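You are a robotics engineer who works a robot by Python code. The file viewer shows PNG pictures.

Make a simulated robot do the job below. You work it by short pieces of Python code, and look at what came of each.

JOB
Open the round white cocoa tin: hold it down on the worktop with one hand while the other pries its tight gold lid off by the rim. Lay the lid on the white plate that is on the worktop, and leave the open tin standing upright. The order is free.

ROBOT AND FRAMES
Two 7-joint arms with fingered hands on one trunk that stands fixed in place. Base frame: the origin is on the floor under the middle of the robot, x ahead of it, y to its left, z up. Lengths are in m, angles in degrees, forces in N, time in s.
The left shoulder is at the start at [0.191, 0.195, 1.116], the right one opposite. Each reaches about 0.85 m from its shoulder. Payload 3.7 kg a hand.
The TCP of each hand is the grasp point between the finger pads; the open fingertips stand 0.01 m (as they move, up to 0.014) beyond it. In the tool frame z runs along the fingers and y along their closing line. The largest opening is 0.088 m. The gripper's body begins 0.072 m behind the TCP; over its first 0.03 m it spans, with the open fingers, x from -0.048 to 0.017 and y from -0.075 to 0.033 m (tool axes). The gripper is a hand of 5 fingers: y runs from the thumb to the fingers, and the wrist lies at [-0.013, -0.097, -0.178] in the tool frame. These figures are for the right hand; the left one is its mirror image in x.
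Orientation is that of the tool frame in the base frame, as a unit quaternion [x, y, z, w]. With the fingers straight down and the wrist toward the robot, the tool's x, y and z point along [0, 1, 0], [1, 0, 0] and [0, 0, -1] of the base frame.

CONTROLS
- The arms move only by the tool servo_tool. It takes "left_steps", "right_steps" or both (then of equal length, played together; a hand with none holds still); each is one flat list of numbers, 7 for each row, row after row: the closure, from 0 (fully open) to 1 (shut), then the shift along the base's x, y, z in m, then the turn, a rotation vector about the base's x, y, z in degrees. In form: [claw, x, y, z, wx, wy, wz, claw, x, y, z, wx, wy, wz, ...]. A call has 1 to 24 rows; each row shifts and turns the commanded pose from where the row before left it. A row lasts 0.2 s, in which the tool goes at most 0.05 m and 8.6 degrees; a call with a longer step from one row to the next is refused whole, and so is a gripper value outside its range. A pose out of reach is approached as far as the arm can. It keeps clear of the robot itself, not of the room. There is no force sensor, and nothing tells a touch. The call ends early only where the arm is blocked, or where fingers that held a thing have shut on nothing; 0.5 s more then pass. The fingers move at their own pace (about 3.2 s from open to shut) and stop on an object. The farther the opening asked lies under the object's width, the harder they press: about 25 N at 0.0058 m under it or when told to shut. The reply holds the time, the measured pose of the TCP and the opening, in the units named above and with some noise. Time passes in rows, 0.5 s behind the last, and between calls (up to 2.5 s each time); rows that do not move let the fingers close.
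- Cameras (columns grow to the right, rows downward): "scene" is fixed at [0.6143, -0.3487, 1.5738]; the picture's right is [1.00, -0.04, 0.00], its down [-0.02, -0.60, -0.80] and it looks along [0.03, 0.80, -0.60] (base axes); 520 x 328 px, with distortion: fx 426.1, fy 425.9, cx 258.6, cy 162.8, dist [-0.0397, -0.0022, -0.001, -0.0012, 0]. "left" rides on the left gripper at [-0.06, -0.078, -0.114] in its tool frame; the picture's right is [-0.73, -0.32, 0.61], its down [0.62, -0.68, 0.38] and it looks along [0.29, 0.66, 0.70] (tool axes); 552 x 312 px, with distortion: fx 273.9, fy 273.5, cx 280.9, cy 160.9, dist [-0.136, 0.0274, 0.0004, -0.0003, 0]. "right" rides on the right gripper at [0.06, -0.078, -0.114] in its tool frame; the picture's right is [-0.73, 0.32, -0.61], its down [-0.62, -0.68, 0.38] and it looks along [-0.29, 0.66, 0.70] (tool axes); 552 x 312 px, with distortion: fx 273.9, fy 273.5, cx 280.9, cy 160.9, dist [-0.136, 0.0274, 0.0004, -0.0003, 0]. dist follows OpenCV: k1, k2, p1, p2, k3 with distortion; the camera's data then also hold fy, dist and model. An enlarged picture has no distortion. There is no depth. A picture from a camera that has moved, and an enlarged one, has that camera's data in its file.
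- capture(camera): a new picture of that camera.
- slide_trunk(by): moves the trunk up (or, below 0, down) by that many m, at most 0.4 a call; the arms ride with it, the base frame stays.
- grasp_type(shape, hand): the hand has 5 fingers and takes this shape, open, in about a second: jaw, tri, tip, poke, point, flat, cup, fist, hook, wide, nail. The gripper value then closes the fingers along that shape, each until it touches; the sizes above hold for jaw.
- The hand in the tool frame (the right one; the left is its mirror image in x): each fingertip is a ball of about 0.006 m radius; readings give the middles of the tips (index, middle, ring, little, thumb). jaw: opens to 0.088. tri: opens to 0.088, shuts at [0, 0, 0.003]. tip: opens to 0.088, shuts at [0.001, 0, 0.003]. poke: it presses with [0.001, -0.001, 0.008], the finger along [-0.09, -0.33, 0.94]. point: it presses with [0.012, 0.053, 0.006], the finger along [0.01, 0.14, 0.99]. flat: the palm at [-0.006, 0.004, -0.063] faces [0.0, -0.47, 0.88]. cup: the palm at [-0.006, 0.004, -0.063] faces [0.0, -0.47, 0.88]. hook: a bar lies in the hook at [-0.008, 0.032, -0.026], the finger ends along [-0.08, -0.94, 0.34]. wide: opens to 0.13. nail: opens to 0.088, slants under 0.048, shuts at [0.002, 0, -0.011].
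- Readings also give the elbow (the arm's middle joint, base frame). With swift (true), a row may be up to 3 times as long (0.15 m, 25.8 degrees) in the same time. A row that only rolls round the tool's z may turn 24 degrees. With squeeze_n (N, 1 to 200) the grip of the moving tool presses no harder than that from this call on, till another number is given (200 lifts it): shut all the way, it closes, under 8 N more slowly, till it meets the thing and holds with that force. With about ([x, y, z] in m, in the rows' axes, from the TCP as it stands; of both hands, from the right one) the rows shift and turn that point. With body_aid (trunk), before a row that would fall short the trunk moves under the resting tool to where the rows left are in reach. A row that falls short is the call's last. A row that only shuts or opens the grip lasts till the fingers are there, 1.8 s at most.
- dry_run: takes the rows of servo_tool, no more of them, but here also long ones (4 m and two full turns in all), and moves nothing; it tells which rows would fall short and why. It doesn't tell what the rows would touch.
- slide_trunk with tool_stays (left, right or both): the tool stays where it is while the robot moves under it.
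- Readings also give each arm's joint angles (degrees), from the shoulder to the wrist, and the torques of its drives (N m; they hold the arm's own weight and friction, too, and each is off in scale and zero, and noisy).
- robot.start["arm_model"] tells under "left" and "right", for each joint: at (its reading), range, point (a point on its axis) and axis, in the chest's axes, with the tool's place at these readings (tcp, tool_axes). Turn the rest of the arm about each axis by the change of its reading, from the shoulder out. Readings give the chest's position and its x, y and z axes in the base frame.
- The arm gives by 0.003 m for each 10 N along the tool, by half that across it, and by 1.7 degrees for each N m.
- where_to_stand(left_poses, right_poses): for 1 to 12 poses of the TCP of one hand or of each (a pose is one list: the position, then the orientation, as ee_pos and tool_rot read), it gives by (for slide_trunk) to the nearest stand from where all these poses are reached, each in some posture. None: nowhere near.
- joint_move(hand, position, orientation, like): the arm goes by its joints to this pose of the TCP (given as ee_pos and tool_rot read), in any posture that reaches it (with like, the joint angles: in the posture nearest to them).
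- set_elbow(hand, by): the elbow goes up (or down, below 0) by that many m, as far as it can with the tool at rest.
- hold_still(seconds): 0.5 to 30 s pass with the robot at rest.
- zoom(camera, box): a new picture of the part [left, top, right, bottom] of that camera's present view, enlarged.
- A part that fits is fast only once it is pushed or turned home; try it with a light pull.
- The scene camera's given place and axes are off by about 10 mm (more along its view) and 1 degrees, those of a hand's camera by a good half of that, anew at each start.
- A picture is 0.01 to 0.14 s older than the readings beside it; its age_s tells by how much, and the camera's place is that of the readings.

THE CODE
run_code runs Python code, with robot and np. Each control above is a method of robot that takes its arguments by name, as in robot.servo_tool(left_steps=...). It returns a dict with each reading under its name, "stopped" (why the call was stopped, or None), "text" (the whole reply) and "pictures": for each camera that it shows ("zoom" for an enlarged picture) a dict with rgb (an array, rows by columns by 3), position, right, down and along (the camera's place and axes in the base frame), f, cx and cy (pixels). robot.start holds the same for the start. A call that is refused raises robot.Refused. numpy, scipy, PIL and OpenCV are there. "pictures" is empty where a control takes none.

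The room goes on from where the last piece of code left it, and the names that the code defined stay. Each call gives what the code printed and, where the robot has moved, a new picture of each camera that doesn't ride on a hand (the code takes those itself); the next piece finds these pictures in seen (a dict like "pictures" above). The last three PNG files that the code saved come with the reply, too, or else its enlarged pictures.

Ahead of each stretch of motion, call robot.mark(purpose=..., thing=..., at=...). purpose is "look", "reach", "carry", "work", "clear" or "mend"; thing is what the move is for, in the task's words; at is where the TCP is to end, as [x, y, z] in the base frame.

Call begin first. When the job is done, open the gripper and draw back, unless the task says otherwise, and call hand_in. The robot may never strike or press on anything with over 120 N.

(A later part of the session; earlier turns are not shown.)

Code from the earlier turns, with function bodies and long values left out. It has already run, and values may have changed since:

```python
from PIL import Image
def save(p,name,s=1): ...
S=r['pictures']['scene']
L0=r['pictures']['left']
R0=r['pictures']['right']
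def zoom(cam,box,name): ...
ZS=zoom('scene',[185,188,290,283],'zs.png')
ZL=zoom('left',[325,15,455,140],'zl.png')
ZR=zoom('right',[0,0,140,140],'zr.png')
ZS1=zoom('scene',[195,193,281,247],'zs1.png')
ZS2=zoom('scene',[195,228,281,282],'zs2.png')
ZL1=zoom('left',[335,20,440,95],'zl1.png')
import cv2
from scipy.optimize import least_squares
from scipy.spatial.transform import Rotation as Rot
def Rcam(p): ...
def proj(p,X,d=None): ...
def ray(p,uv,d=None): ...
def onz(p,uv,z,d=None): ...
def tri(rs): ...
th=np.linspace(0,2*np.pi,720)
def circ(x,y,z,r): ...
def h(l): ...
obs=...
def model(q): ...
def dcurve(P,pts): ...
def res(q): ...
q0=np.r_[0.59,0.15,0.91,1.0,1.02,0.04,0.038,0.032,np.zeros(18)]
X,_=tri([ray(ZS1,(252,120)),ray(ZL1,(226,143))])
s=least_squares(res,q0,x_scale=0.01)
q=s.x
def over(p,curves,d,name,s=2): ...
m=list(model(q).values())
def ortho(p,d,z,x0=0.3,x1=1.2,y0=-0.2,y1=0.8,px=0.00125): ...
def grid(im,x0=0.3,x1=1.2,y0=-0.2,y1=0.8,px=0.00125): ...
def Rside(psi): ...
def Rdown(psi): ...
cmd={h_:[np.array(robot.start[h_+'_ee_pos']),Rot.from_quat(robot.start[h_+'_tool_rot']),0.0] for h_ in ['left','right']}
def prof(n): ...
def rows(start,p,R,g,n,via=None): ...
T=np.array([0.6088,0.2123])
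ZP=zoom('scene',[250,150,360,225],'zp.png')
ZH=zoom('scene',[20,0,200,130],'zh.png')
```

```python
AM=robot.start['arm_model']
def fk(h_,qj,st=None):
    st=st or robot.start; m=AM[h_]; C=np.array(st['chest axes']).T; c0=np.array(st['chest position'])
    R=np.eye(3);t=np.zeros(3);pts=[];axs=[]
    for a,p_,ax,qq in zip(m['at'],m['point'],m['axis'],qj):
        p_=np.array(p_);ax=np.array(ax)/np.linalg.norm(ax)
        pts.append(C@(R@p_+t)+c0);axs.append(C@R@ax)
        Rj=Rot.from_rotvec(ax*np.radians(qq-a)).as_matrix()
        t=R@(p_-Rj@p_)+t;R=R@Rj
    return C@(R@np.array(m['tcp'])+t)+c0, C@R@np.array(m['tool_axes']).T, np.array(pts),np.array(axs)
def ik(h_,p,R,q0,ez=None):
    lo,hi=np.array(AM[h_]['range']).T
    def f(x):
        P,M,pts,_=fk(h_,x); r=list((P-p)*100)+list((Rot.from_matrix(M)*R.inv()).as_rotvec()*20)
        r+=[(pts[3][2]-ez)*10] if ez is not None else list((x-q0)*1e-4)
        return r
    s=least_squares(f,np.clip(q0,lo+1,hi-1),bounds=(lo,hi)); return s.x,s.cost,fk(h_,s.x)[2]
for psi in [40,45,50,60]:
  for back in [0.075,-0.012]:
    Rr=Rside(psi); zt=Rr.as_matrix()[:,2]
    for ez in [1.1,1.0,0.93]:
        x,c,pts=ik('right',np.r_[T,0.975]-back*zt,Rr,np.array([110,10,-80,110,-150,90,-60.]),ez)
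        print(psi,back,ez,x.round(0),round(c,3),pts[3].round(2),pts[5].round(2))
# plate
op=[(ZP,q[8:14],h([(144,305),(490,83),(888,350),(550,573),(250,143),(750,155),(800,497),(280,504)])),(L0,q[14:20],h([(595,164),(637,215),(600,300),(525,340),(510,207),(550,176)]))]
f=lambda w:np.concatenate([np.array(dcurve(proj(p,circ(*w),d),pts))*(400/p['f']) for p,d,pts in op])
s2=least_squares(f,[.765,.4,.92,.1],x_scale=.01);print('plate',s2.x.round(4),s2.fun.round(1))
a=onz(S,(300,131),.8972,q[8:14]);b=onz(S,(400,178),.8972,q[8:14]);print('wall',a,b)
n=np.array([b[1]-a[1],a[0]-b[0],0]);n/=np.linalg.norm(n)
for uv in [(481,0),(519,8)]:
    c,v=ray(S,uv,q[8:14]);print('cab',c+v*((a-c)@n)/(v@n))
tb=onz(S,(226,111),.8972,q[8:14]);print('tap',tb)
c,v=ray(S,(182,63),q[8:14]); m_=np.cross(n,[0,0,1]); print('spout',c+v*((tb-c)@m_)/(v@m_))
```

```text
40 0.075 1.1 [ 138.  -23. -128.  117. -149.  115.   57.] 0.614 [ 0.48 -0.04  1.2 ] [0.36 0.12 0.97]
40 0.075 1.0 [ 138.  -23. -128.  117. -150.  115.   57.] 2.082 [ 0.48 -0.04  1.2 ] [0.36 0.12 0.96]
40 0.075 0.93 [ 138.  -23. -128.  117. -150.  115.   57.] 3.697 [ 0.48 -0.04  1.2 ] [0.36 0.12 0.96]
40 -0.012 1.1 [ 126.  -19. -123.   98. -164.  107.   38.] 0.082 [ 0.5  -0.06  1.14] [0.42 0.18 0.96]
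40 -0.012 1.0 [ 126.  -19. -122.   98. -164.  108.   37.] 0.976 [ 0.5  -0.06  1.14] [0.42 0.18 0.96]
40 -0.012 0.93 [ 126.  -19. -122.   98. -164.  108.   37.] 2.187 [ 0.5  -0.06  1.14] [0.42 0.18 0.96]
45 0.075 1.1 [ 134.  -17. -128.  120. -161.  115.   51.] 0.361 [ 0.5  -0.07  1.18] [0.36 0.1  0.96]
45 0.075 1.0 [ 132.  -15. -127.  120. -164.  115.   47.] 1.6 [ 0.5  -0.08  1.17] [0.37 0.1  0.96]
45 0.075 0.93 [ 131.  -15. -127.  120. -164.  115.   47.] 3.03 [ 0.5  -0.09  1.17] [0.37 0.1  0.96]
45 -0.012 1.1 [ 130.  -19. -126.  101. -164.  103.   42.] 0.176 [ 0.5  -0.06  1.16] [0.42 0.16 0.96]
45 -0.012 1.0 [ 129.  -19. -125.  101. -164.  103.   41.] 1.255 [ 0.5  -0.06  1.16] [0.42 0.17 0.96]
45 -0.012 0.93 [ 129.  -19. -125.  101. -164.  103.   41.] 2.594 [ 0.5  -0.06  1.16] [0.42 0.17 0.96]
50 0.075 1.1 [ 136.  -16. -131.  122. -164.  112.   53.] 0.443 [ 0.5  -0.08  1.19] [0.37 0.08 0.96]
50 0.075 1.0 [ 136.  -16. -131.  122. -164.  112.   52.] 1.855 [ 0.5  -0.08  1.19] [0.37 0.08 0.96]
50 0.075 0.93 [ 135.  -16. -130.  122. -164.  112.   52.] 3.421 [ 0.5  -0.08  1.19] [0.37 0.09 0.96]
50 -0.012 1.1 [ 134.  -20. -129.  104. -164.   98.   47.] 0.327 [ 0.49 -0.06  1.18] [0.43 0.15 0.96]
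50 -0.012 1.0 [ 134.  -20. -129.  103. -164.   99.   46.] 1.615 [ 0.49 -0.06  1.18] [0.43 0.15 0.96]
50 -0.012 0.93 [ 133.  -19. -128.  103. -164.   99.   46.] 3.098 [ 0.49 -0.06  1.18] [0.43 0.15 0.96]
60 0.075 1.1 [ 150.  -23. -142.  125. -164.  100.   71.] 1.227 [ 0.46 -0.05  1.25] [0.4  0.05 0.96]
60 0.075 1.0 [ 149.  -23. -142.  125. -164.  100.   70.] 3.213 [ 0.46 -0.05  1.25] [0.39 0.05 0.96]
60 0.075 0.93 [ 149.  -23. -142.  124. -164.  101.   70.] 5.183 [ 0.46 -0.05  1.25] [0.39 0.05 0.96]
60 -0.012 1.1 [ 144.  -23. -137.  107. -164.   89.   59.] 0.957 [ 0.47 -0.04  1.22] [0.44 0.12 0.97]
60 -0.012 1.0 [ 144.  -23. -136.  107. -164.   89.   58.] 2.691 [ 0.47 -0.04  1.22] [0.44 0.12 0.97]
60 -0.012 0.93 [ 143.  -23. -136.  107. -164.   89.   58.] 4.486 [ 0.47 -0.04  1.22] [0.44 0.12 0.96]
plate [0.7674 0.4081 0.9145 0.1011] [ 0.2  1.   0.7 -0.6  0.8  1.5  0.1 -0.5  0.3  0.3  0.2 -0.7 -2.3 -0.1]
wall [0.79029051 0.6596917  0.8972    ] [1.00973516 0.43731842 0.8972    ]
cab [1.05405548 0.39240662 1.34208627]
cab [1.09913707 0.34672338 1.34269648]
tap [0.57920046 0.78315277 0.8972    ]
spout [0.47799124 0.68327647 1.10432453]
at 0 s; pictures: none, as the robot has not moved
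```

```python
rng=np.random.default_rng(0)
lo,hi=np.array(AM['right']['range']).T
for psi in [55,65,75,85]:
  for back in [0.075,-0.012]:
    Rr=Rside(psi); zt=Rr.as_matrix()[:,2]
    for ez in [1.05,0.96,0.88]:
        sols=[]
        for q0_ in [[80,10,-70,110,-20,-70,0],[80,10,-70,110,160,70,-170],[80,10,-70,110,-20,-70,170],[80,10,-70,110,-20,-70,-170]]:
            x,c,pts=ik('right',np.r_[T,0.975]-back*zt,Rr,np.array(q0_,float),ez)
            if c<1e-3 and not any(np.abs(x-y).max()<2 for y in sols):
                sols.append(x); print(psi,back,ez,x.round(0),pts[3].round(2),pts[5].round(2))
```

```text
55 0.075 1.05 [ 109.    6. -114.  124.  -18. -104. -165.] [ 0.52 -0.2   1.05] [0.38 0.06 0.96]
55 0.075 0.88 [ 73.  12. -84. 124. -39. -84. 161.] [ 0.42 -0.23  0.88] [0.38 0.06 0.96]
55 -0.012 1.05 [ 109.   -2. -109.  106.  -14.  -94. -165.] [ 0.52 -0.15  1.05] [0.43 0.13 0.96]
55 -0.012 0.96 [ 91.   1. -94. 106. 152.  87.  -3.] [ 0.49 -0.17  0.96] [0.43 0.13 0.96]
55 -0.012 0.88 [ 72.   0. -78. 106. 141.  75. -20.] [ 0.43 -0.17  0.88] [0.43 0.13 0.96]
55 -0.012 0.88 [ 72.   0. -78. 106. -39. -76. 160.] [ 0.43 -0.17  0.88] [0.43 0.13 0.96]
65 0.075 1.05 [ 109.   15. -113.  125.  157.   87.   14.] [ 0.51 -0.25  1.05] [0.41 0.02 0.96]
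65 0.075 1.05 [ 109.   15. -113.  125.  -23.  -87. -166.] [ 0.51 -0.25  1.05] [0.41 0.02 0.96]
65 0.075 0.96 [ 90.  20. -96. 125. 150.  78.  -3.] [ 0.47 -0.28  0.96] [0.41 0.02 0.96]
65 0.075 0.88 [ 71.  19. -78. 125. 147.  68. -21.] [ 0.41 -0.27  0.88] [0.41 0.02 0.96]
65 0.075 0.88 [ 71.  19. -78. 125. -33. -68. 159.] [ 0.41 -0.27  0.88] [0.41 0.02 0.96]
65 -0.012 1.05 [ 109.    3. -109.  108.  162.   81.   15.] [ 0.52 -0.19  1.05] [0.45 0.1  0.96]
65 -0.012 1.05 [ 109.    3. -109.  109.  -18.  -81. -165.] [ 0.52 -0.19  1.05] [0.45 0.1  0.96]
65 -0.012 0.96 [ 91.   7. -93. 108. 153.  74.  -3.] [ 0.49 -0.2   0.96] [0.45 0.1  0.96]
65 -0.012 0.88 [ 72.   5. -76. 108. 147.  64. -22.] [ 0.43 -0.19  0.88] [0.45 0.1  0.96]
65 -0.012 0.88 [ 72.   5. -76. 109. -33. -64. 158.] [ 0.43 -0.19  0.88] [0.45 0.1  0.96]
75 0.075 1.05 [ 109.   23. -111.  124.  152.   68.   16.] [ 0.5  -0.3   1.05] [ 0.45 -0.01  0.96]
75 0.075 1.05 [ 109.   23. -111.  124.  -28.  -68. -164.] [ 0.5  -0.3   1.05] [ 0.45 -0.01  0.96]
75 0.075 0.96 [ 89.  26. -91. 124. 152.  59.  -4.] [ 0.46 -0.32  0.96] [ 0.45 -0.01  0.96]
75 0.075 0.88 [ 69.  24. -71. 124. 156.  50. -25.] [ 0.4  -0.3   0.88] [ 0.45 -0.01  0.96]
75 0.075 0.88 [ 69.  24. -71. 124. -24. -50. 155.] [ 0.4  -0.3   0.88] [ 0.45 -0.01  0.96]
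75 -0.012 1.05 [ 109.    9. -108.  109.  157.   67.   16.] [ 0.52 -0.22  1.05] [0.47 0.08 0.96]
75 -0.012 1.05 [ 109.    9. -108.  109.  -23.  -67. -164.] [ 0.52 -0.22  1.05] [0.47 0.08 0.96]
75 -0.012 0.96 [ 91.  12. -91. 109. 154.  59.  -4.] [ 0.48 -0.23  0.96] [0.47 0.08 0.96]
75 -0.012 0.88 [ 72.   9. -73. 109. 154.  50. -25.] [ 0.43 -0.22  0.88] [0.47 0.08 0.96]
75 -0.012 0.88 [ 72.   9. -73. 109. -26. -50. 155.] [ 0.43 -0.22  0.88] [0.47 0.08 0.96]
85 0.075 1.05 [ 108.   28. -108.  120.  147.   49.   19.] [ 0.49 -0.33  1.05] [ 0.49 -0.03  0.96]
85 0.075 1.05 [ 108.   28. -108.  120.  -33.  -49. -160.] [ 0.49 -0.33  1.05] [ 0.49 -0.03  0.96]
85 0.075 0.96 [ 87.  31. -85. 120. 155.  39.  -5.] [ 0.45 -0.34  0.96] [ 0.49 -0.03  0.96]
85 0.075 0.88 [ 67.  26. -64. 120. -10. -33. 143.] [ 0.4  -0.31  0.88] [ 0.49 -0.03  0.96]
85 -0.012 1.05 [ 109.   13. -107.  108.  152.   53.   19.] [ 0.52 -0.24  1.05] [0.5  0.06 0.96]
85 -0.012 1.05 [ 109.   13. -107.  108.  -28.  -53. -161.] [ 0.52 -0.24  1.05] [0.5  0.06 0.96]
85 -0.012 0.96 [ 90.  15. -88. 108. 155.  44.  -4.] [ 0.48 -0.25  0.96] [0.5  0.06 0.96]
85 -0.012 0.88 [ 71.  12. -69. 108. -15. -37. 146.] [ 0.42 -0.23  0.88] [0.5  0.06 0.96]
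85 -0.012 0.88 [ 72.  12. -69. 108. 164.  37. -32.] [ 0.43 -0.23  0.88] [0.5  0.06 0.96]
at 0 s; pictures: none, as the robot has not moved
```

```python
for psi in [35,40,45,50,55,90,100,110,120,130]:
    Rr=Rside(psi); zt=Rr.as_matrix()[:,2]
    pre=np.r_[T,0.995]-0.065*zt
    rr=rows(cmd['right'],pre,Rr,0.0,20)+rows([pre,Rr,0],np.r_[T,0.975]+0.012*zt,Rr,0,3)+[0,0,0,-0.005,0,0,0]
    r=robot.dry_run(right_steps=[float(v) for v in rr]); print(psi,r['text'].split('\n')[0])
print(r.keys())
for psi in [90,100,110,120,130]:
    Rr=Rside(psi); zt=Rr.as_matrix()[:,2]
    for ez in [1.0,0.92,0.86,0.82]:
        x,c,pts=ik('right',np.r_[T,0.975]+0.012*zt,Rr,np.array([60,15,-60,110,-120,30,-80.]),ez)
        print(psi,ez,x.round(0),round(c,3),pts[3].round(2),pts[5].round(2))
```

```text
35 right hand would fall short: row 18, 19 (row 18: the arm would meet the robot's body; short by 0.008 m and 3.0 degrees; the last pose is in reach with the trunk moved by 0.05 m; with body_aid the robot looks for a place from which the rows are in reach)
40 every row is in reach
45 every row is in reach
50 every row is in reach
55 right hand would fall short: row 17, 18, 19 (row 17: the arm would meet the robot's body; short by 0.008 m and 3.0 degrees; another posture of the arm reaches the last pose; with body_aid the robot looks for a place from which the rows are in reach)
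90 every row is in reach
100 every row is in reach
110 every row is in reach
120 every row is in reach
130 every row is in reach
dict_keys(['stopped', 'text', 'every row is in reach', 'right fingertips at the last pose, as now bent (base frame)', 'pictures'])
90 1.0 [  56.    3.  -49.  107. -164.   32.  -82.] 1.529 [ 0.36 -0.19  0.83] [0.52 0.04 0.96]
90 0.92 [  55.    2.  -48.  107. -164.   32.  -83.] 0.464 [ 0.36 -0.18  0.83] [0.51 0.05 0.96]
90 0.86 [  54.    1.  -47.  107. -164.   32.  -85.] 0.07 [ 0.35 -0.18  0.82] [0.51 0.05 0.96]
90 0.82 [  52.   -0.  -46.  107. -163.   33.  -88.] 0.0 [ 0.34 -0.17  0.82] [0.51 0.05 0.96]
100 1.0 [  76.   15.  -68.  103. -164.   19.  -57.] 0.523 [ 0.44 -0.25  0.9 ] [0.54 0.03 0.96]
100 0.92 [  75.   14.  -66.  103. -164.   19.  -58.] 0.032 [ 0.44 -0.25  0.9 ] [0.54 0.03 0.96]
100 0.86 [  65.    9.  -56.  103. -147.   24.  -85.] 0.0 [ 0.4  -0.22  0.86] [0.54 0.03 0.96]
100 0.82 [  51.   -4.  -38.  103. -135.   37. -116.] 0.0 [ 0.34 -0.15  0.82] [0.54 0.03 0.96]
110 1.0 [  89.   18.  -81.   98. -164.    5.  -44.] 0.08 [ 0.48 -0.27  0.96] [0.58 0.02 0.96]
110 0.92 [  80.   16.  -70.   98. -118.   11.  -98.] 0.0 [ 0.45 -0.26  0.92] [0.57 0.02 0.96]
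110 0.86 [  65.    7.  -50.   98. -111.   28. -120.] 0.0 [ 0.41 -0.21  0.86] [0.57 0.02 0.96]
110 0.82 [  50.  -12.  -27.   98. -119.   52. -138.] 0.001 [ 0.33 -0.11  0.82] [0.57 0.02 0.96]
120 1.0 [  91.   17.  -80.   91.  -34.   12. -172.] 0.051 [ 0.48 -0.26  0.97] [0.61 0.02 0.96]
120 0.92 [  80.   14.  -66.   91.  -69.   21. -147.] 0.0 [ 0.46 -0.25  0.92] [0.61 0.02 0.96]
120 0.86 [  65.    3.  -44.   91.  -93.   41. -141.] 0.0 [ 0.41 -0.19  0.86] [0.61 0.02 0.96]
120 0.82 [  54.  -13.  -24.   91. -108.   61. -146.] 0.016 [ 0.36 -0.11  0.84] [0.61 0.02 0.96]
130 1.0 [  89.   13.  -74.   82.  -37.   29. -172.] 0.089 [ 0.48 -0.24  0.96] [0.64 0.02 0.96]
130 0.92 [  80.   10.  -61.   82.  -57.   37. -160.] 0.0 [ 0.46 -0.22  0.92] [0.64 0.02 0.96]
130 0.86 [  63.   -7.  -31.   82.  -91.   61. -151.] 0.0 [ 0.4  -0.14  0.86] [0.64 0.02 0.96]
130 0.82 [  60.  -14.  -22.   82. -100.   70. -152.] 0.063 [ 0.38 -0.1   0.86] [0.64 0.02 0.96]
at 0 s; pictures: scene
```

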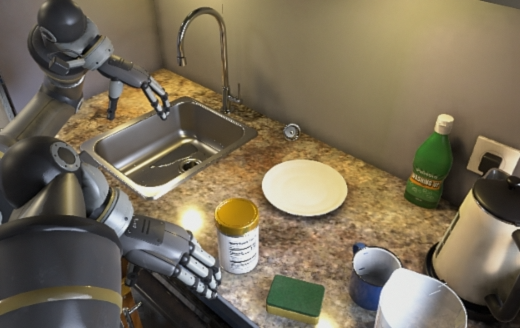

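```python
Z1=zoom('right',[240,0,552,200],'a.png')
Z2=zoom('right',[160,140,552,312],'b.png')
for n in ['a','b']:
    im=Image.open(n+'.png'); a=(255*(np.array(im)/255.)**0.6).astype(np.uint8); Image.fromarray(a).resize((im.width*2,im.height*2),Image.LANCZOS).save(n+'.png')
for psi in [80,85,90,95]:
    Rr=Rside(psi); zt=Rr.as_matrix()[:,2]
    pre=np.r_[T,0.998]-0.062*zt
    rr=rows(cmd['right'],pre,Rr,0.0,18)+rows([pre,Rr,0],np.r_[T,0.972]+0.014*zt,Rr,0,3)+[0,0,0,-0.006,0,0,0]+[0,*(-0.08*zt[:2]),0.03,0,0,0]+[0,-0.05,-0.08,0.06,0,0,0]
    ll=rows(cmd['left'],[T[0]-0.01,T[1]+0.004,1.09],Rdown(0),0.0,18)+[0,0.01,-0.008,-0.074,0,0,0]+[0,0,0,0.05,0,10,0]+[0,0.158,0.2,-0.03,0,-10,0]+[0,0,0,-0.125,0,0,0]+[0,0,0,0.1,0,0,0]+[0,-0.15,0,0.08,0,0,0]
    r=robot.dry_run(left_steps=[float(v) for v in ll],right_steps=[float(v) for v in rr]); print(psi,r['text'].split('\n')[0])
```

```text
a.png (315, 552, 3) {'position': array([0.4522, 0.0388, 1.2554]), 'right': array([ 0.3226, -0.7267,  0.6065]), 'down': array([-0.6809, -0.6233, -0.3847]), 'along': array([ 0.6575, -0.2888, -0.6959]), 'f': 363.2, 'cx': 104.4, 'cy': 254.7, 'age_s': 0.035}
b.png (315, 552, 3) {'position': array([0.4522, 0.0388, 1.2554]), 'right': array([ 0.3226, -0.7267,  0.6065]), 'down': array([-0.6809, -0.6233, -0.3847]), 'along': array([ 0.6575, -0.2888, -0.6959]), 'f': 335.0, 'cx': 158.6, 'cy': 79.3, 'age_s': 0.035}
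80 right hand would fall short: row 13, 14, 15, 16, 17, 18, 19, 20, 21, 22, 23 (row 13: joint 5 at its end (1 is at the shoulder); short by 0.006 m and 2.0 degrees; another posture of the arm reaches the last pose; with body_aid the robot looks for a place from which the rows are in reach)
85 every row is in reach
90 every row is in reach
95 every row is in reach
at 0 s; pictures: scene, a.png, b.png
```

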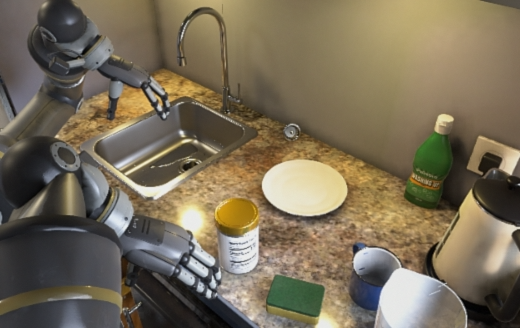

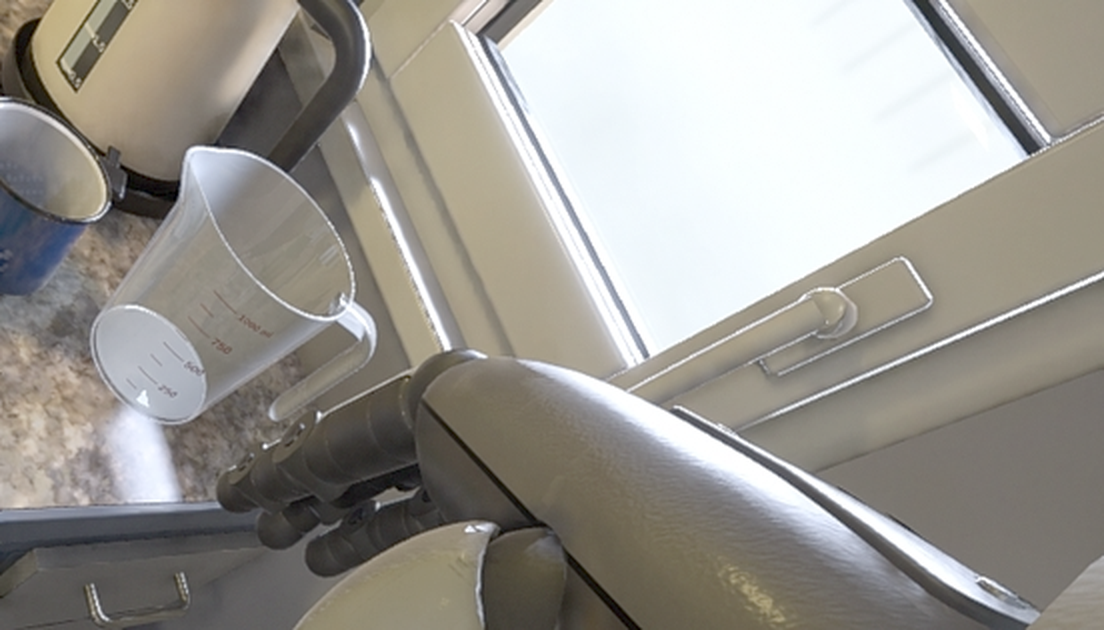

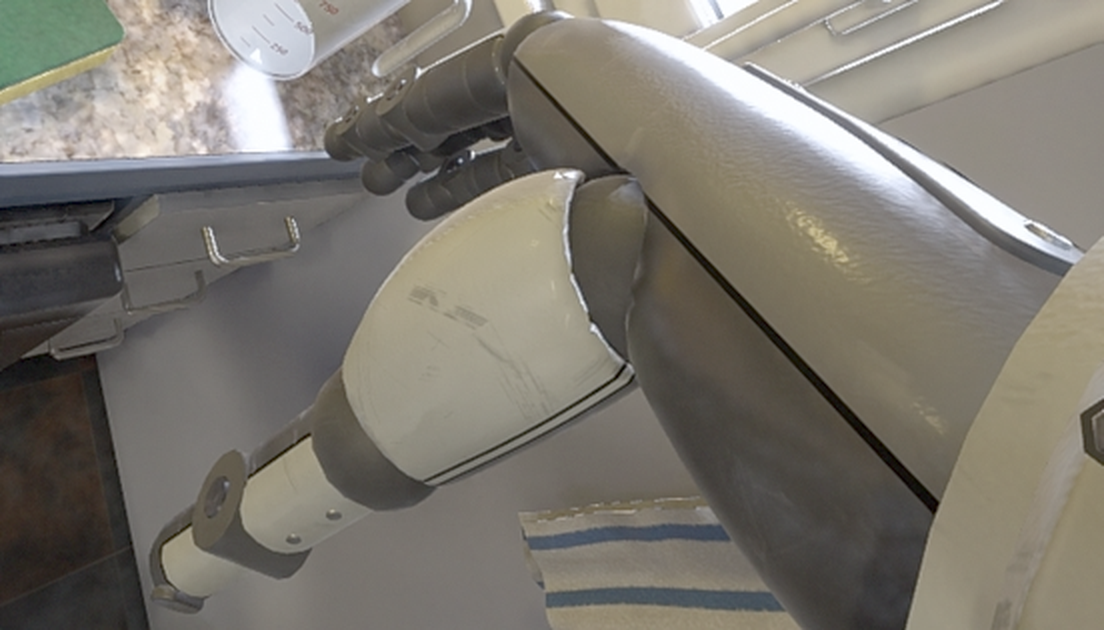

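```python
w=[onz(R0,uv,0,q[20:26]) for uv in [(193,240),(205,310)]]; print([round(a[0]-a[1],3) for a in w])
assert min(a[0]-a[1] for a in w)>1.0
log=[]
def show(r):
    log.append(r)
    print('t',r['t'],'stopped',r['stopped'])
    for h_ in ['left','right']:
        e=(Rot.from_quat(r[h_+'_tool_rot'])*cmd[h_][1].inv()).as_rotvec(degrees=True)
        print(h_,r[h_+'_ee_pos'],'err',((np.array(r[h_+'_ee_pos'])-cmd[h_][0])*1000).round(1),e.round(1),'w',r[h_+'_width'],'\n  q',r[h_+'_joint angles'],'tq',r[h_+'_joint torques'],'elbow',r[h_+'_elbow'],'\n  tips',r[h_+'_fingertips'])
def send(**kw):
    r=robot.servo_tool(**kw)
    for h_ in ['left','right']:
        if h_+'_steps' in kw:
            for row in np.array(kw[h_+'_steps']).reshape(-1,7):
                cmd[h_]=[cmd[h_][0]+row[1:4],Rot.from_rotvec(row[4:],degrees=True)*cmd[h_][1],row[0]]
    show(r); return r
Rr=Rside(92); ztr=Rr.as_matrix()[:,2]
pre=np.r_[T,1.0]-0.062*ztr
robot.mark(purpose='reach',thing='cocoa tin',at=[float(v) for v in np.r_[T,0.972]+0.012*ztr])
r=robot.grasp_type(shape='wide',hand='right'); r=robot.grasp_type(shape='wide',hand='left'); show(r)
r=send(right_steps=rows(cmd['right'],pre,Rr,0.0,18),left_steps=rows(cmd['left'],[T[0]-0.004,T[1],1.085],Rdown(0),0.18,18,via=[0.56,0.245,1.15]))
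def cap(c,name=None,s=2):
    p=robot.capture(camera=c)['pictures'][c]
    if name: save(p,name,s)
    return p
S1=cap('scene','s.png');L1=cap('left','l.png');R1=cap('right','r.png')
```

```text
[np.float64(1.14), np.float64(1.109)]
t 1.9 stopped None
left [0.427, 0.3467, 1.1544] err [ 0.1 -0.1  0.1] [0. 0. 0.] w 0.1264 
  q [38.1, 83.0, 50.4, 134.3, 101.7, -110.5, 41.9] tq [3.92, 10.54, 3.6, -2.51, -0.25, 0.26, 0.04] elbow [0.2127, 0.5277, 1.0998] 
  tips [[-0.0051, 0.0695, -0.0104], [0.009, 0.0679, -0.0088], [0.0229, 0.067, -0.0106], [0.0384, 0.0617, -0.0275], [-0.0001, -0.0708, -0.0123]]
right [0.5301, -0.0189, 1.1408] err [ 0.  -0.2  0. ] [0. 0. 0.] w 0.1297 
  q [134.0, 25.9, -63.9, 123.7, -98.1, 113.8, -88.4] tq [14.23, -0.36, 5.79, -2.3, -0.42, -0.04, 0.09] elbow [0.4867, -0.3153, 1.21] 
  tips [[0.0057, 0.0708, -0.012], [-0.0086, 0.0717, -0.0116], [-0.0234, 0.0711, -0.0142], [-0.0385, 0.0644, -0.0294], [-0.0002, -0.0713, -0.0134]]
t 6.0 stopped None
left [0.605, 0.213, 1.0837] err [ 0.2  0.7 -1.3] [0. 0. 0.] w 0.1089 
  q [4.3, 126.7, 40.4, 124.8, 89.8, -59.5, 64.1] tq [10.58, 6.47, 5.52, -3.08, -0.42, 0.14, 0.15] elbow [0.3015, 0.4489, 1.301] 
  tips [[-0.0054, 0.0577, -0.0038], [0.0095, 0.0591, -0.0025], [0.0227, 0.0602, -0.0064], [0.0363, 0.0551, -0.0206], [-0.0003, -0.0596, -0.0044]]
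right [0.6109, 0.1503, 0.9999] err [-0.1 -0.  -0.1] [ 0.  -0.2  0.1] w 0.1296 
  q [65.9, 20.9, -54.6, 116.4, -163.2, 29.3, -63.3] tq [13.22, -1.83, 4.97, 5.09, -0.14, -0.85, 0.0] elbow [0.398, -0.2913, 0.8715] 
  tips [[0.0057, 0.0708, -0.012], [-0.0086, 0.0717, -0.0116], [-0.0234, 0.0711, -0.0142], [-0.0374, 0.0652, -0.0325], [-0.0002, -0.0713, -0.0134]]
at 6 s; pictures: scene, s.png, l.png, r.png
```

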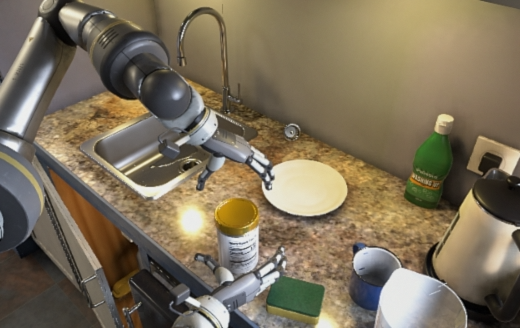

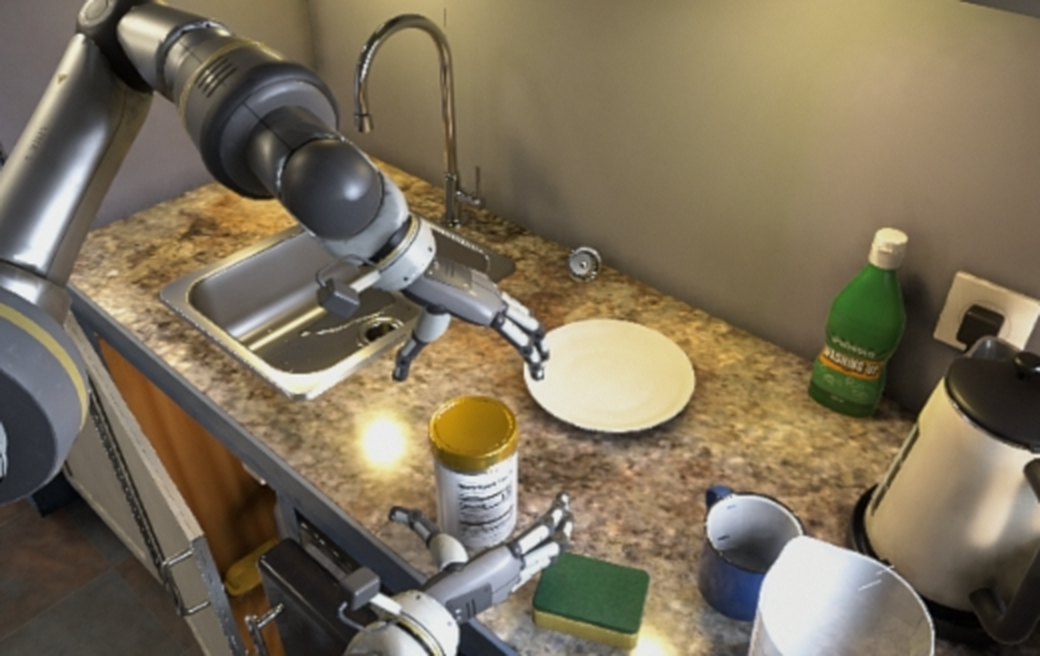

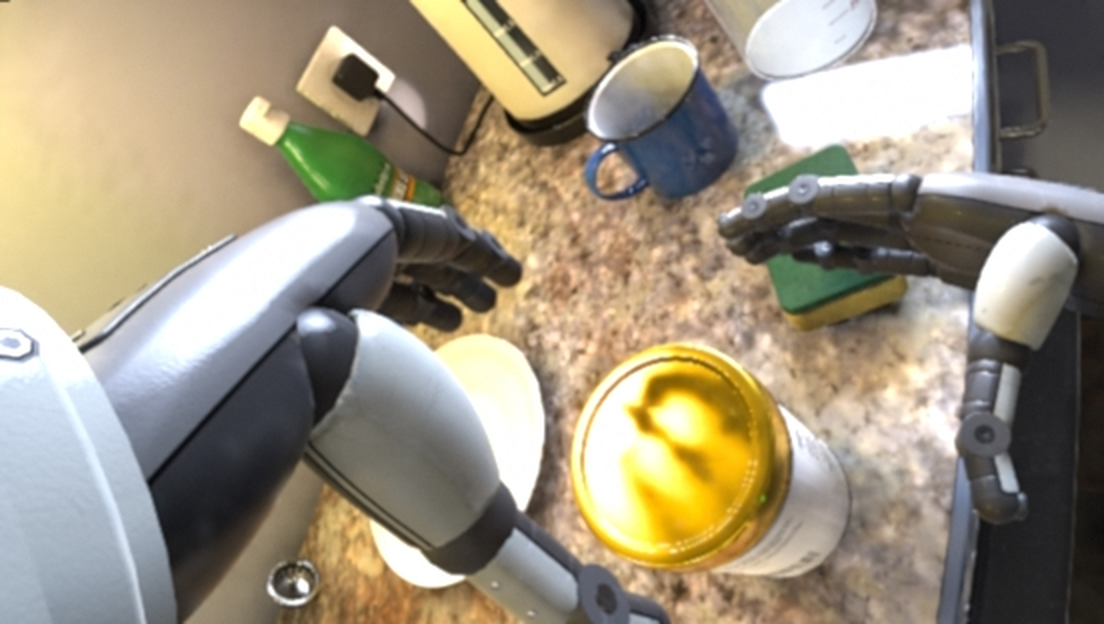

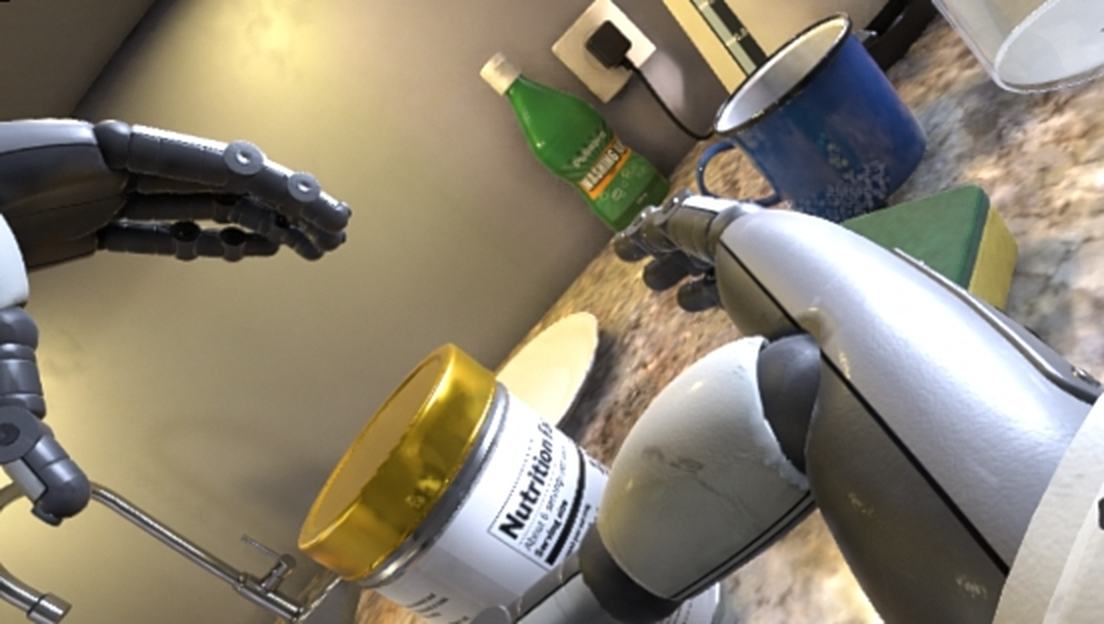

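```python
def zoom2(cam,box,name):
    p=robot.zoom(camera=cam,box=box)['pictures']['zoom']; save(p,name,2); return p
st1=log[-1]
ZL2=zoom2('left',[270,160,440,300],'a.png')
ZR2=zoom2('right',[130,160,300,312],'b.png')
ZS3=zoom2('scene',[180,160,300,290],'c.png')
```

```text
at 6 s; pictures: a.png, b.png, c.png
```

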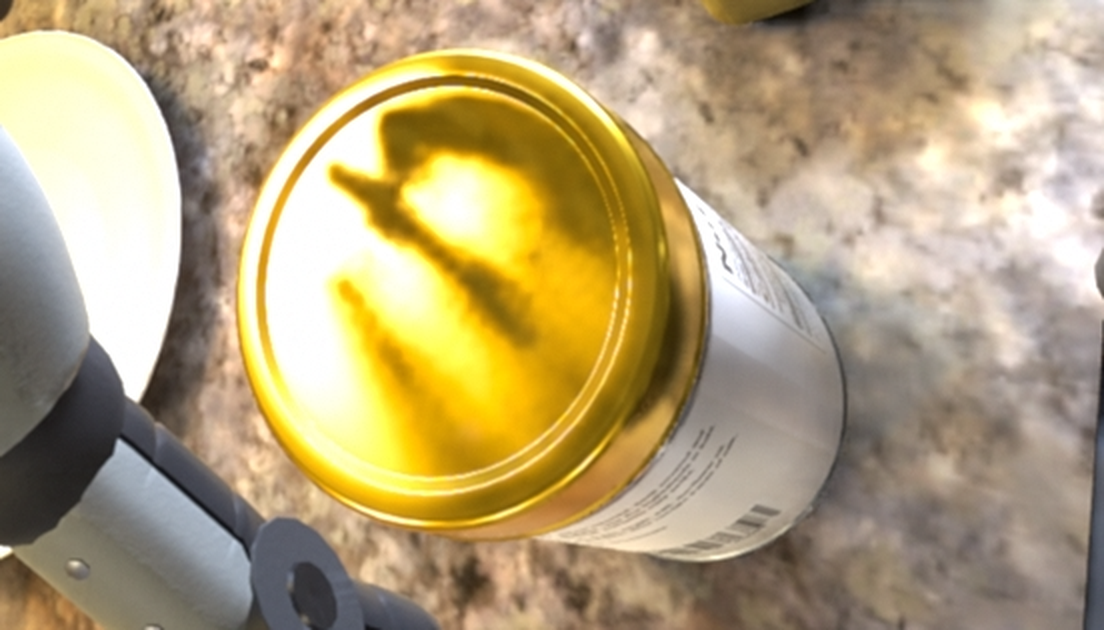

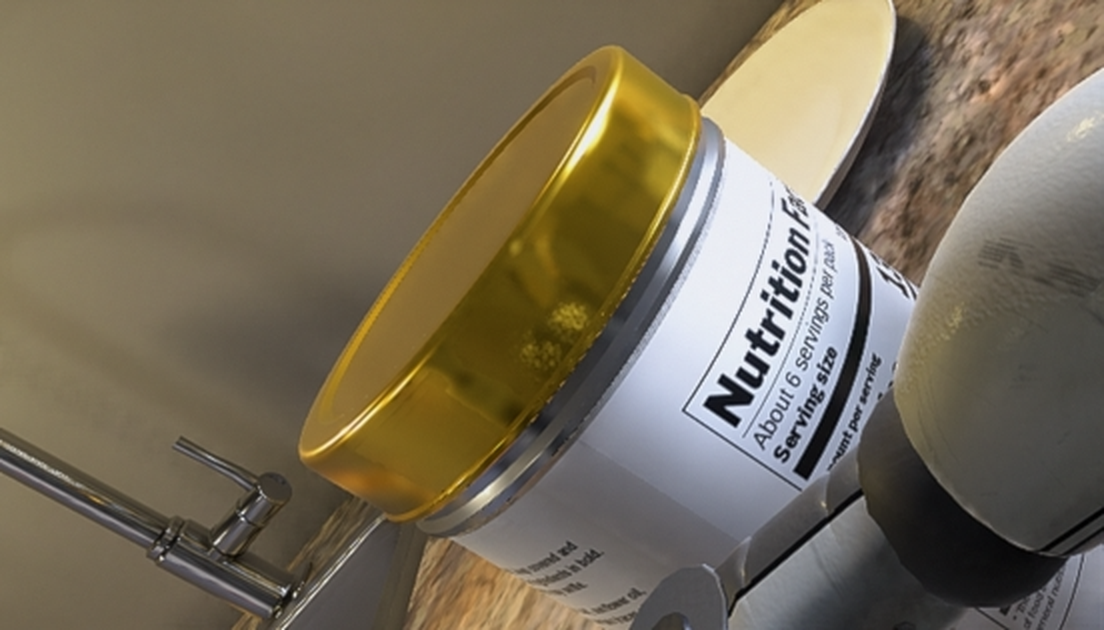

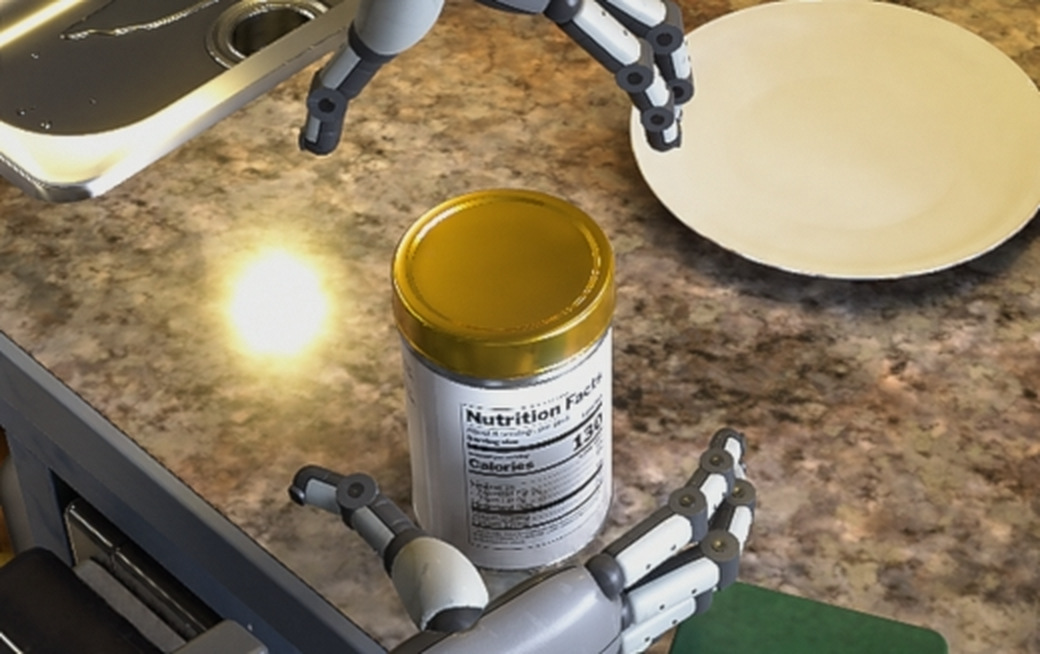

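```python
def tips(st,h_): return Rot.from_quat(st[h_+'_tool_rot']).apply(st[h_+'_fingertips'])+st[h_+'_ee_pos']
def dw(p,e): R=Rcam(p); return np.r_[R.T@e[:3],R.T@e[3:]]
obs2=obs+[(ZL2,1,'top',h([(237,310),(465,48),(300,133),(560,74),(280,447),(380,69),(255,210)])),
(ZL2,1,'in',h([(266,295),(455,86),(616,270),(420,478),(320,147),(560,416)])),
(ZL2,1,'lb',h([(711,300),(690,400),(620,493),(490,541),(690,212)])),
(ZL2,1,'bot',h([(847,400),(820,495),(720,561),(775,540)])),
(ZR2,2,'top',h([(612,45),(299,455),(500,140),(400,265),(340,358),(560,77)])),
(ZR2,2,'lb',h([(699,104),(685,185),(640,275),(580,365),(500,458),(400,522),(440,506)])),
(ZP,0,'pl',op[0][2]),(L0,1,'pl',op[1][2]),(ZL2,1,'pl',h([(55,30),(130,72),(182,220),(165,330)])),(L1,1,'pl',h([(430,587),(385,560)])),
(ZR2,2,'pl',h([(896,30),(870,115),(830,190),(750,55),(800,12)]))]
st0=robot.start
pobs=[(ZS3,0,st1,'left',4,(320,136)),(ZS3,0,st1,'left',0,(662,134)),(ZS3,0,st1,'right',4,(312,483)),(ZS3,0,st1,'right',0,(728,446)),
(L1,1,st1,'left',0,(503,270)),(L1,1,st1,'left',1,(479,296)),(L1,1,st1,'right',0,(735,224)),(L1,1,st1,'right',4,(997,503)),
(R1,2,st1,'left',0,(333,217)),(R1,2,st1,'left',4,(62,490)),(R1,2,st1,'right',0,(632,245)),(R1,2,st1,'right',1,(660,274)),
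(L0,1,st0,'left',0,(522,293)),(L0,1,st0,'left',1,(497,320)),(L0,1,st0,'left',2,(463,341)),
(R0,2,st0,'right',0,(586,305)),(R0,2,st0,'right',1,(616,333)),(R0,2,st0,'right',2,(651,354)),
(ZH,0,st0,'left',4,(531,589)),(ZH,0,st0,'left',0,(795,592))]
def model2(w):
    m=model(w); m['pl']=circ(*w[26:30]); m['in']=circ(w[0],w[1],w[4]-0.002,w[7]); return m
def res2(w):
    m=model2(w); r=[]
    for p,ci,k,pts in obs2: r+=dcurve(proj(p,m[k],dw(p,w[8+6*ci:14+6*ci])),pts)
    for p,ci,st,h_,i,uv in pobs:
        X=tips(st,h_)[i]; sg=p['f']*0.001/np.linalg.norm(X-p['position'])
        r+=list((proj(p,X,dw(p,w[8+6*ci:14+6*ci]))[0]-h(uv))/sg)
    for ci,s in enumerate([1,.6,.6]):
        d=w[8+6*ci:14+6*ci]; r+=list(d[:3]/(0.007*s))+list(d[3:]/(np.radians(0.7)*s))
    return np.array(r)
s=least_squares(res2,np.r_[q[:8],np.zeros(18),s2.x],x_scale=0.01,loss='soft_l1'); W=s.x
sd=np.sqrt(np.diag(np.linalg.inv(s.jac.T@s.jac)))
print(W[:8].round(4),sd[:8].round(4)); print(W[26:].round(4),sd[26:].round(4)); print(W[8:26].reshape(3,6).round(4)); print(s.fun.round(1))
E=W[8:26].reshape(3,6)
m=list(model2(W).values())
over(ZS3,m,dw(ZS3,E[0]),'a.png');over(ZL2,m,dw(ZL2,E[1]),'b.png');over(ZR2,m,dw(ZR2,E[2]),'c.png')
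```

```text
[0.6058 0.2084 0.9027 1.0113 1.0302 0.0399 0.0394 0.0325] [0.0004 0.0005 0.001  0.0005 0.0005 0.0002 0.0004 0.0002]
[0.7599 0.3977 0.9222 0.0983] [0.0011 0.0014 0.0013 0.0005]
[[ 0.0067  0.0006  0.0081 -0.0126  0.0037  0.0097]
 [ 0.0001  0.0021 -0.0033  0.0085  0.0162  0.0083]
 [ 0.0045 -0.0003  0.0048  0.0104 -0.0113  0.0067]]
[ 0.4 -1.5 -0.1 -0.1 -1.4 -2.9 -0.7  1.3  1.1 -2.1 -0.4  0.8  1.4  0.3
 -1.5 -0.5  0.3 -0.2 -2.5 -0.8  0.1  1.3 -1.3 -0.2  0.   0.7 -0.7  0.1
  0.   1.4 -0.3  2.2  1.8  2.3 -1.4 -2.6 -0.2 -0.1 -1.4  1.6 -1.3 -0.
  2.5 -1.6 -0.2  0.1  0.1  0.2 -0.1  0.9  1.9  0.6 -0.3  1.8  0.6  2.9
  0.6  0.6  1.9  2.6 -0.9 -0.2  3.4  0.9 -1.7  3.6 -1.6 -0.7 -0.3 -1.
  0.2  0.8  0.7 -1.2 -0.4  0.6  0.4 -0.8 -1.2 -0.2 -0.8 -1.7  0.2 -0.4
 -0.5  0.2 -1.5  1.6  0.4 -0.7 -0.2 -0.6 -0.4  1.5  0.9  0.1 -0.1 -0.1
 -0.2 -0.9 -1.1  0.1 -0.3  1.6 -0.9  0.5  0.9  0.5 -0.  -0.8 -2.1 -1.9
 -2.   0.2  0.3  0.6  0.5  0.9  1.5  1.2 -1.3  0.7  0.7 -0.8  1.1 -4.4
  2.2 -0.4 -0.7  0.4  0.7  0.6  2.  -0.7  0.6 -0.3 -0.1  0.2  1.4  0.7
  1.3 -0.5  1.7 -1.4 -1.4 -2.2 -1.7 -1.7 -1.1 -0.4  0.1 -0.1 -1.5  1.
  0.1  1.2 -1.   0.3  0.8  0.   0.5 -0.8  1.2  2.2  1.1  1.1 -0.1  1.1
  1.4 -1.5  0.9]
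at 6 s; pictures: a.png, b.png, c.png
```

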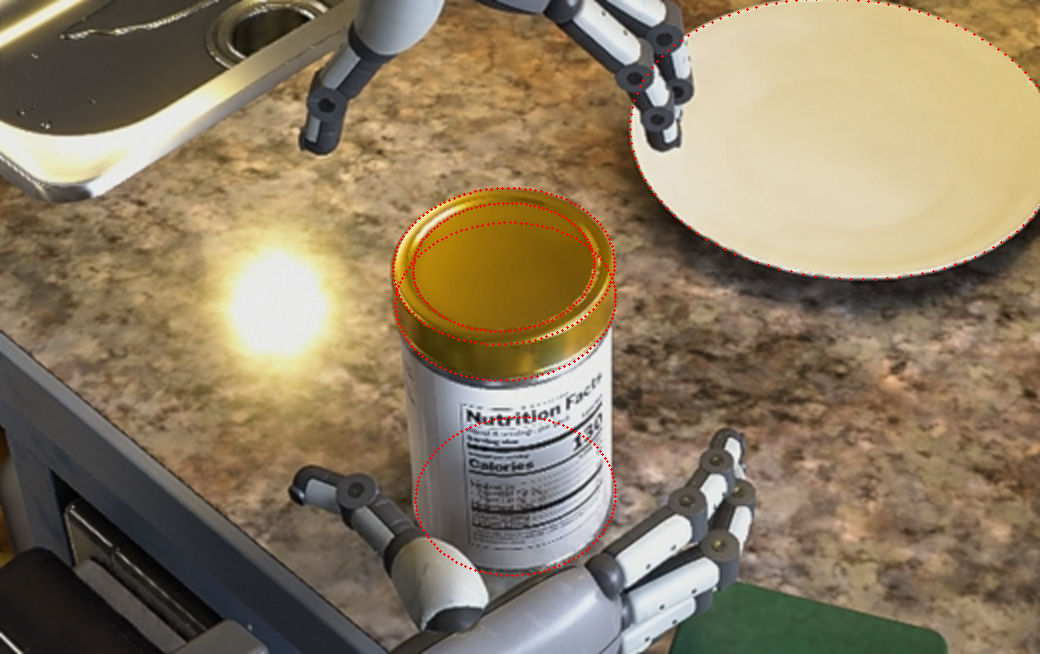

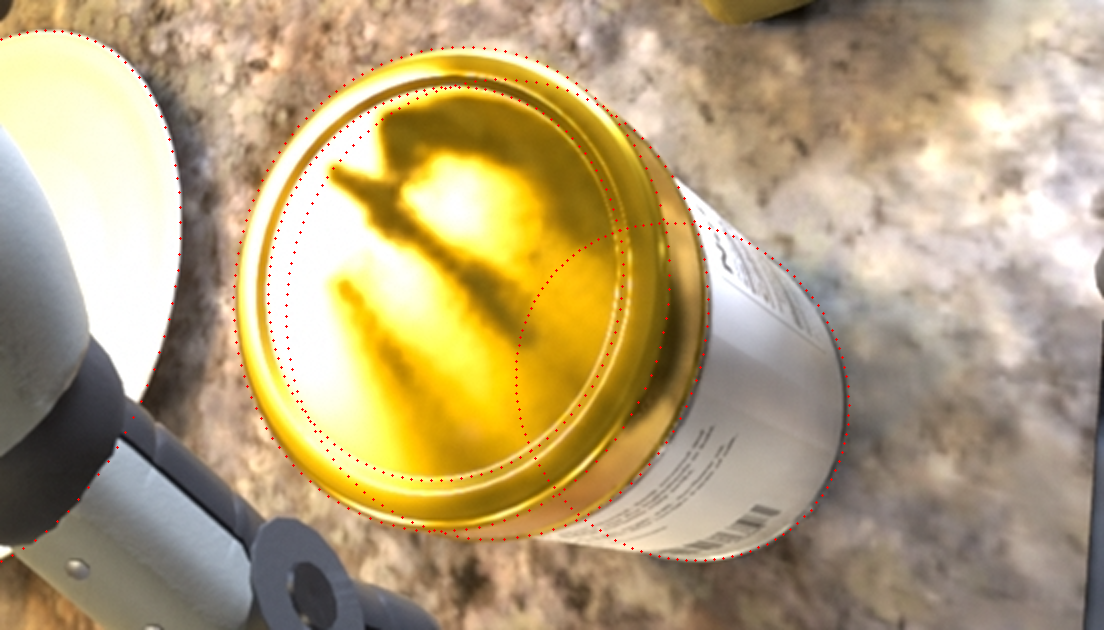

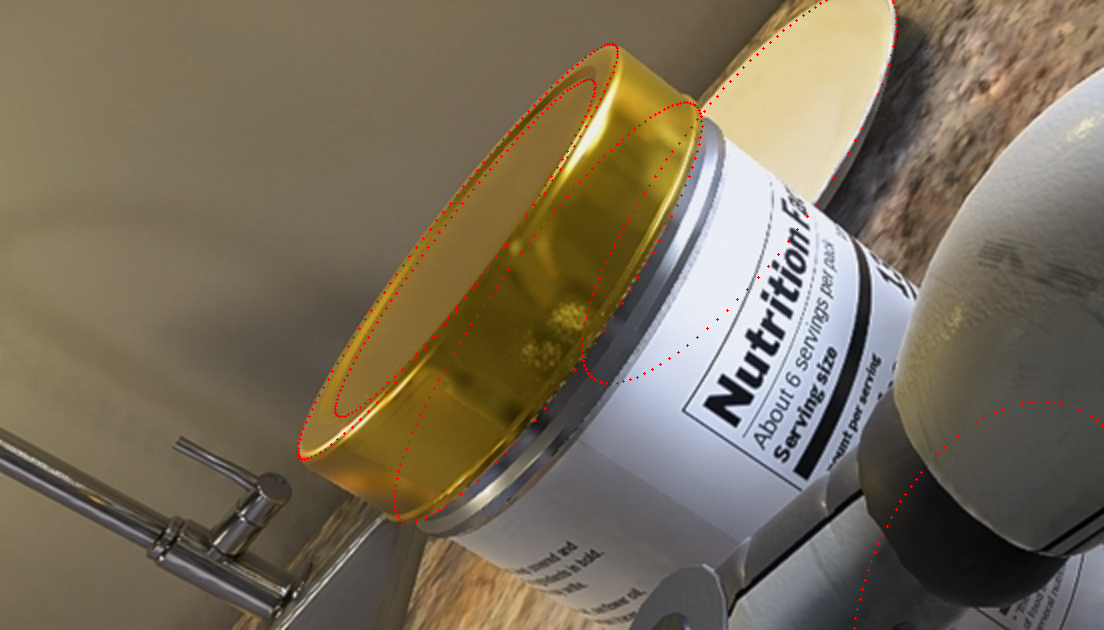

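```python
T=W[:2].copy()
gR=np.r_[T,0.973]+0.008*ztr
robot.mark(purpose='reach',thing='cocoa tin',at=[float(v) for v in gR])
r=send(right_steps=rows(cmd['right'],gR,Rr,0.2,7,via=[0.607,0.19,0.992])+[1,0,0,0,0,0,0])
st2=r
ZS4=zoom2('scene',[170,160,310,300],'s.png');L2=cap('left','l.png');R2=cap('right','r.png')
m=list(model2(W).values())
over(ZS4,m,dw(ZS4,E[0]),'s.png');over(L2,m,dw(L2,E[1]),'l.png');over(R2,m,dw(R2,E[2]),'r.png')
tp=tips(r,'right');print(tp.round(4),np.linalg.norm(tp[:,:2]-T,axis=1).round(4))
```

```text
t 9.7 stopped None
left [0.6045, 0.2123, 1.0836] err [-0.3  0.  -1.4] [0. 0. 0.] w 0.1089 
  q [4.3, 126.8, 40.4, 124.8, 89.8, -59.5, 64.3] tq [10.95, 6.34, 5.4, -2.8, -0.31, 0.04, 0.09] elbow [0.3034, 0.4512, 1.3022] 
  tips [[-0.0054, 0.0577, -0.0038], [0.0095, 0.0591, -0.0025], [0.0227, 0.0602, -0.0064], [0.0363, 0.0557, -0.0226], [-0.0003, -0.0596, -0.0044]]
right [0.6047, 0.2145, 0.9743] err [-0.8 -1.9  1.3] [ 0.  -0.3 -0.1] w 0.0775 
  q [57.7, 6.0, -51.2, 108.2, -164.4, 30.0, -77.8] tq [11.57, -4.26, 2.89, 5.71, 0.01, -0.67, 0.01] elbow [0.3699, -0.2093, 0.8347] 
  tips [[0.0053, 0.047, 0.0028], [-0.0087, 0.0425, 0.0027], [-0.0231, 0.0435, 0.0002], [-0.0362, 0.0452, -0.0143], [0.0002, -0.0409, 0.003]]
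[[0.6515 0.2189 0.9799]
 [0.6471 0.2186 0.9659]
 [0.6483 0.2162 0.9515]
 [0.6506 0.2017 0.9384]
 [0.5637 0.2161 0.9743]] [0.047  0.0426 0.0433 0.0453 0.0427]
at 10 s; pictures: scene, s.png, l.png, r.png
```

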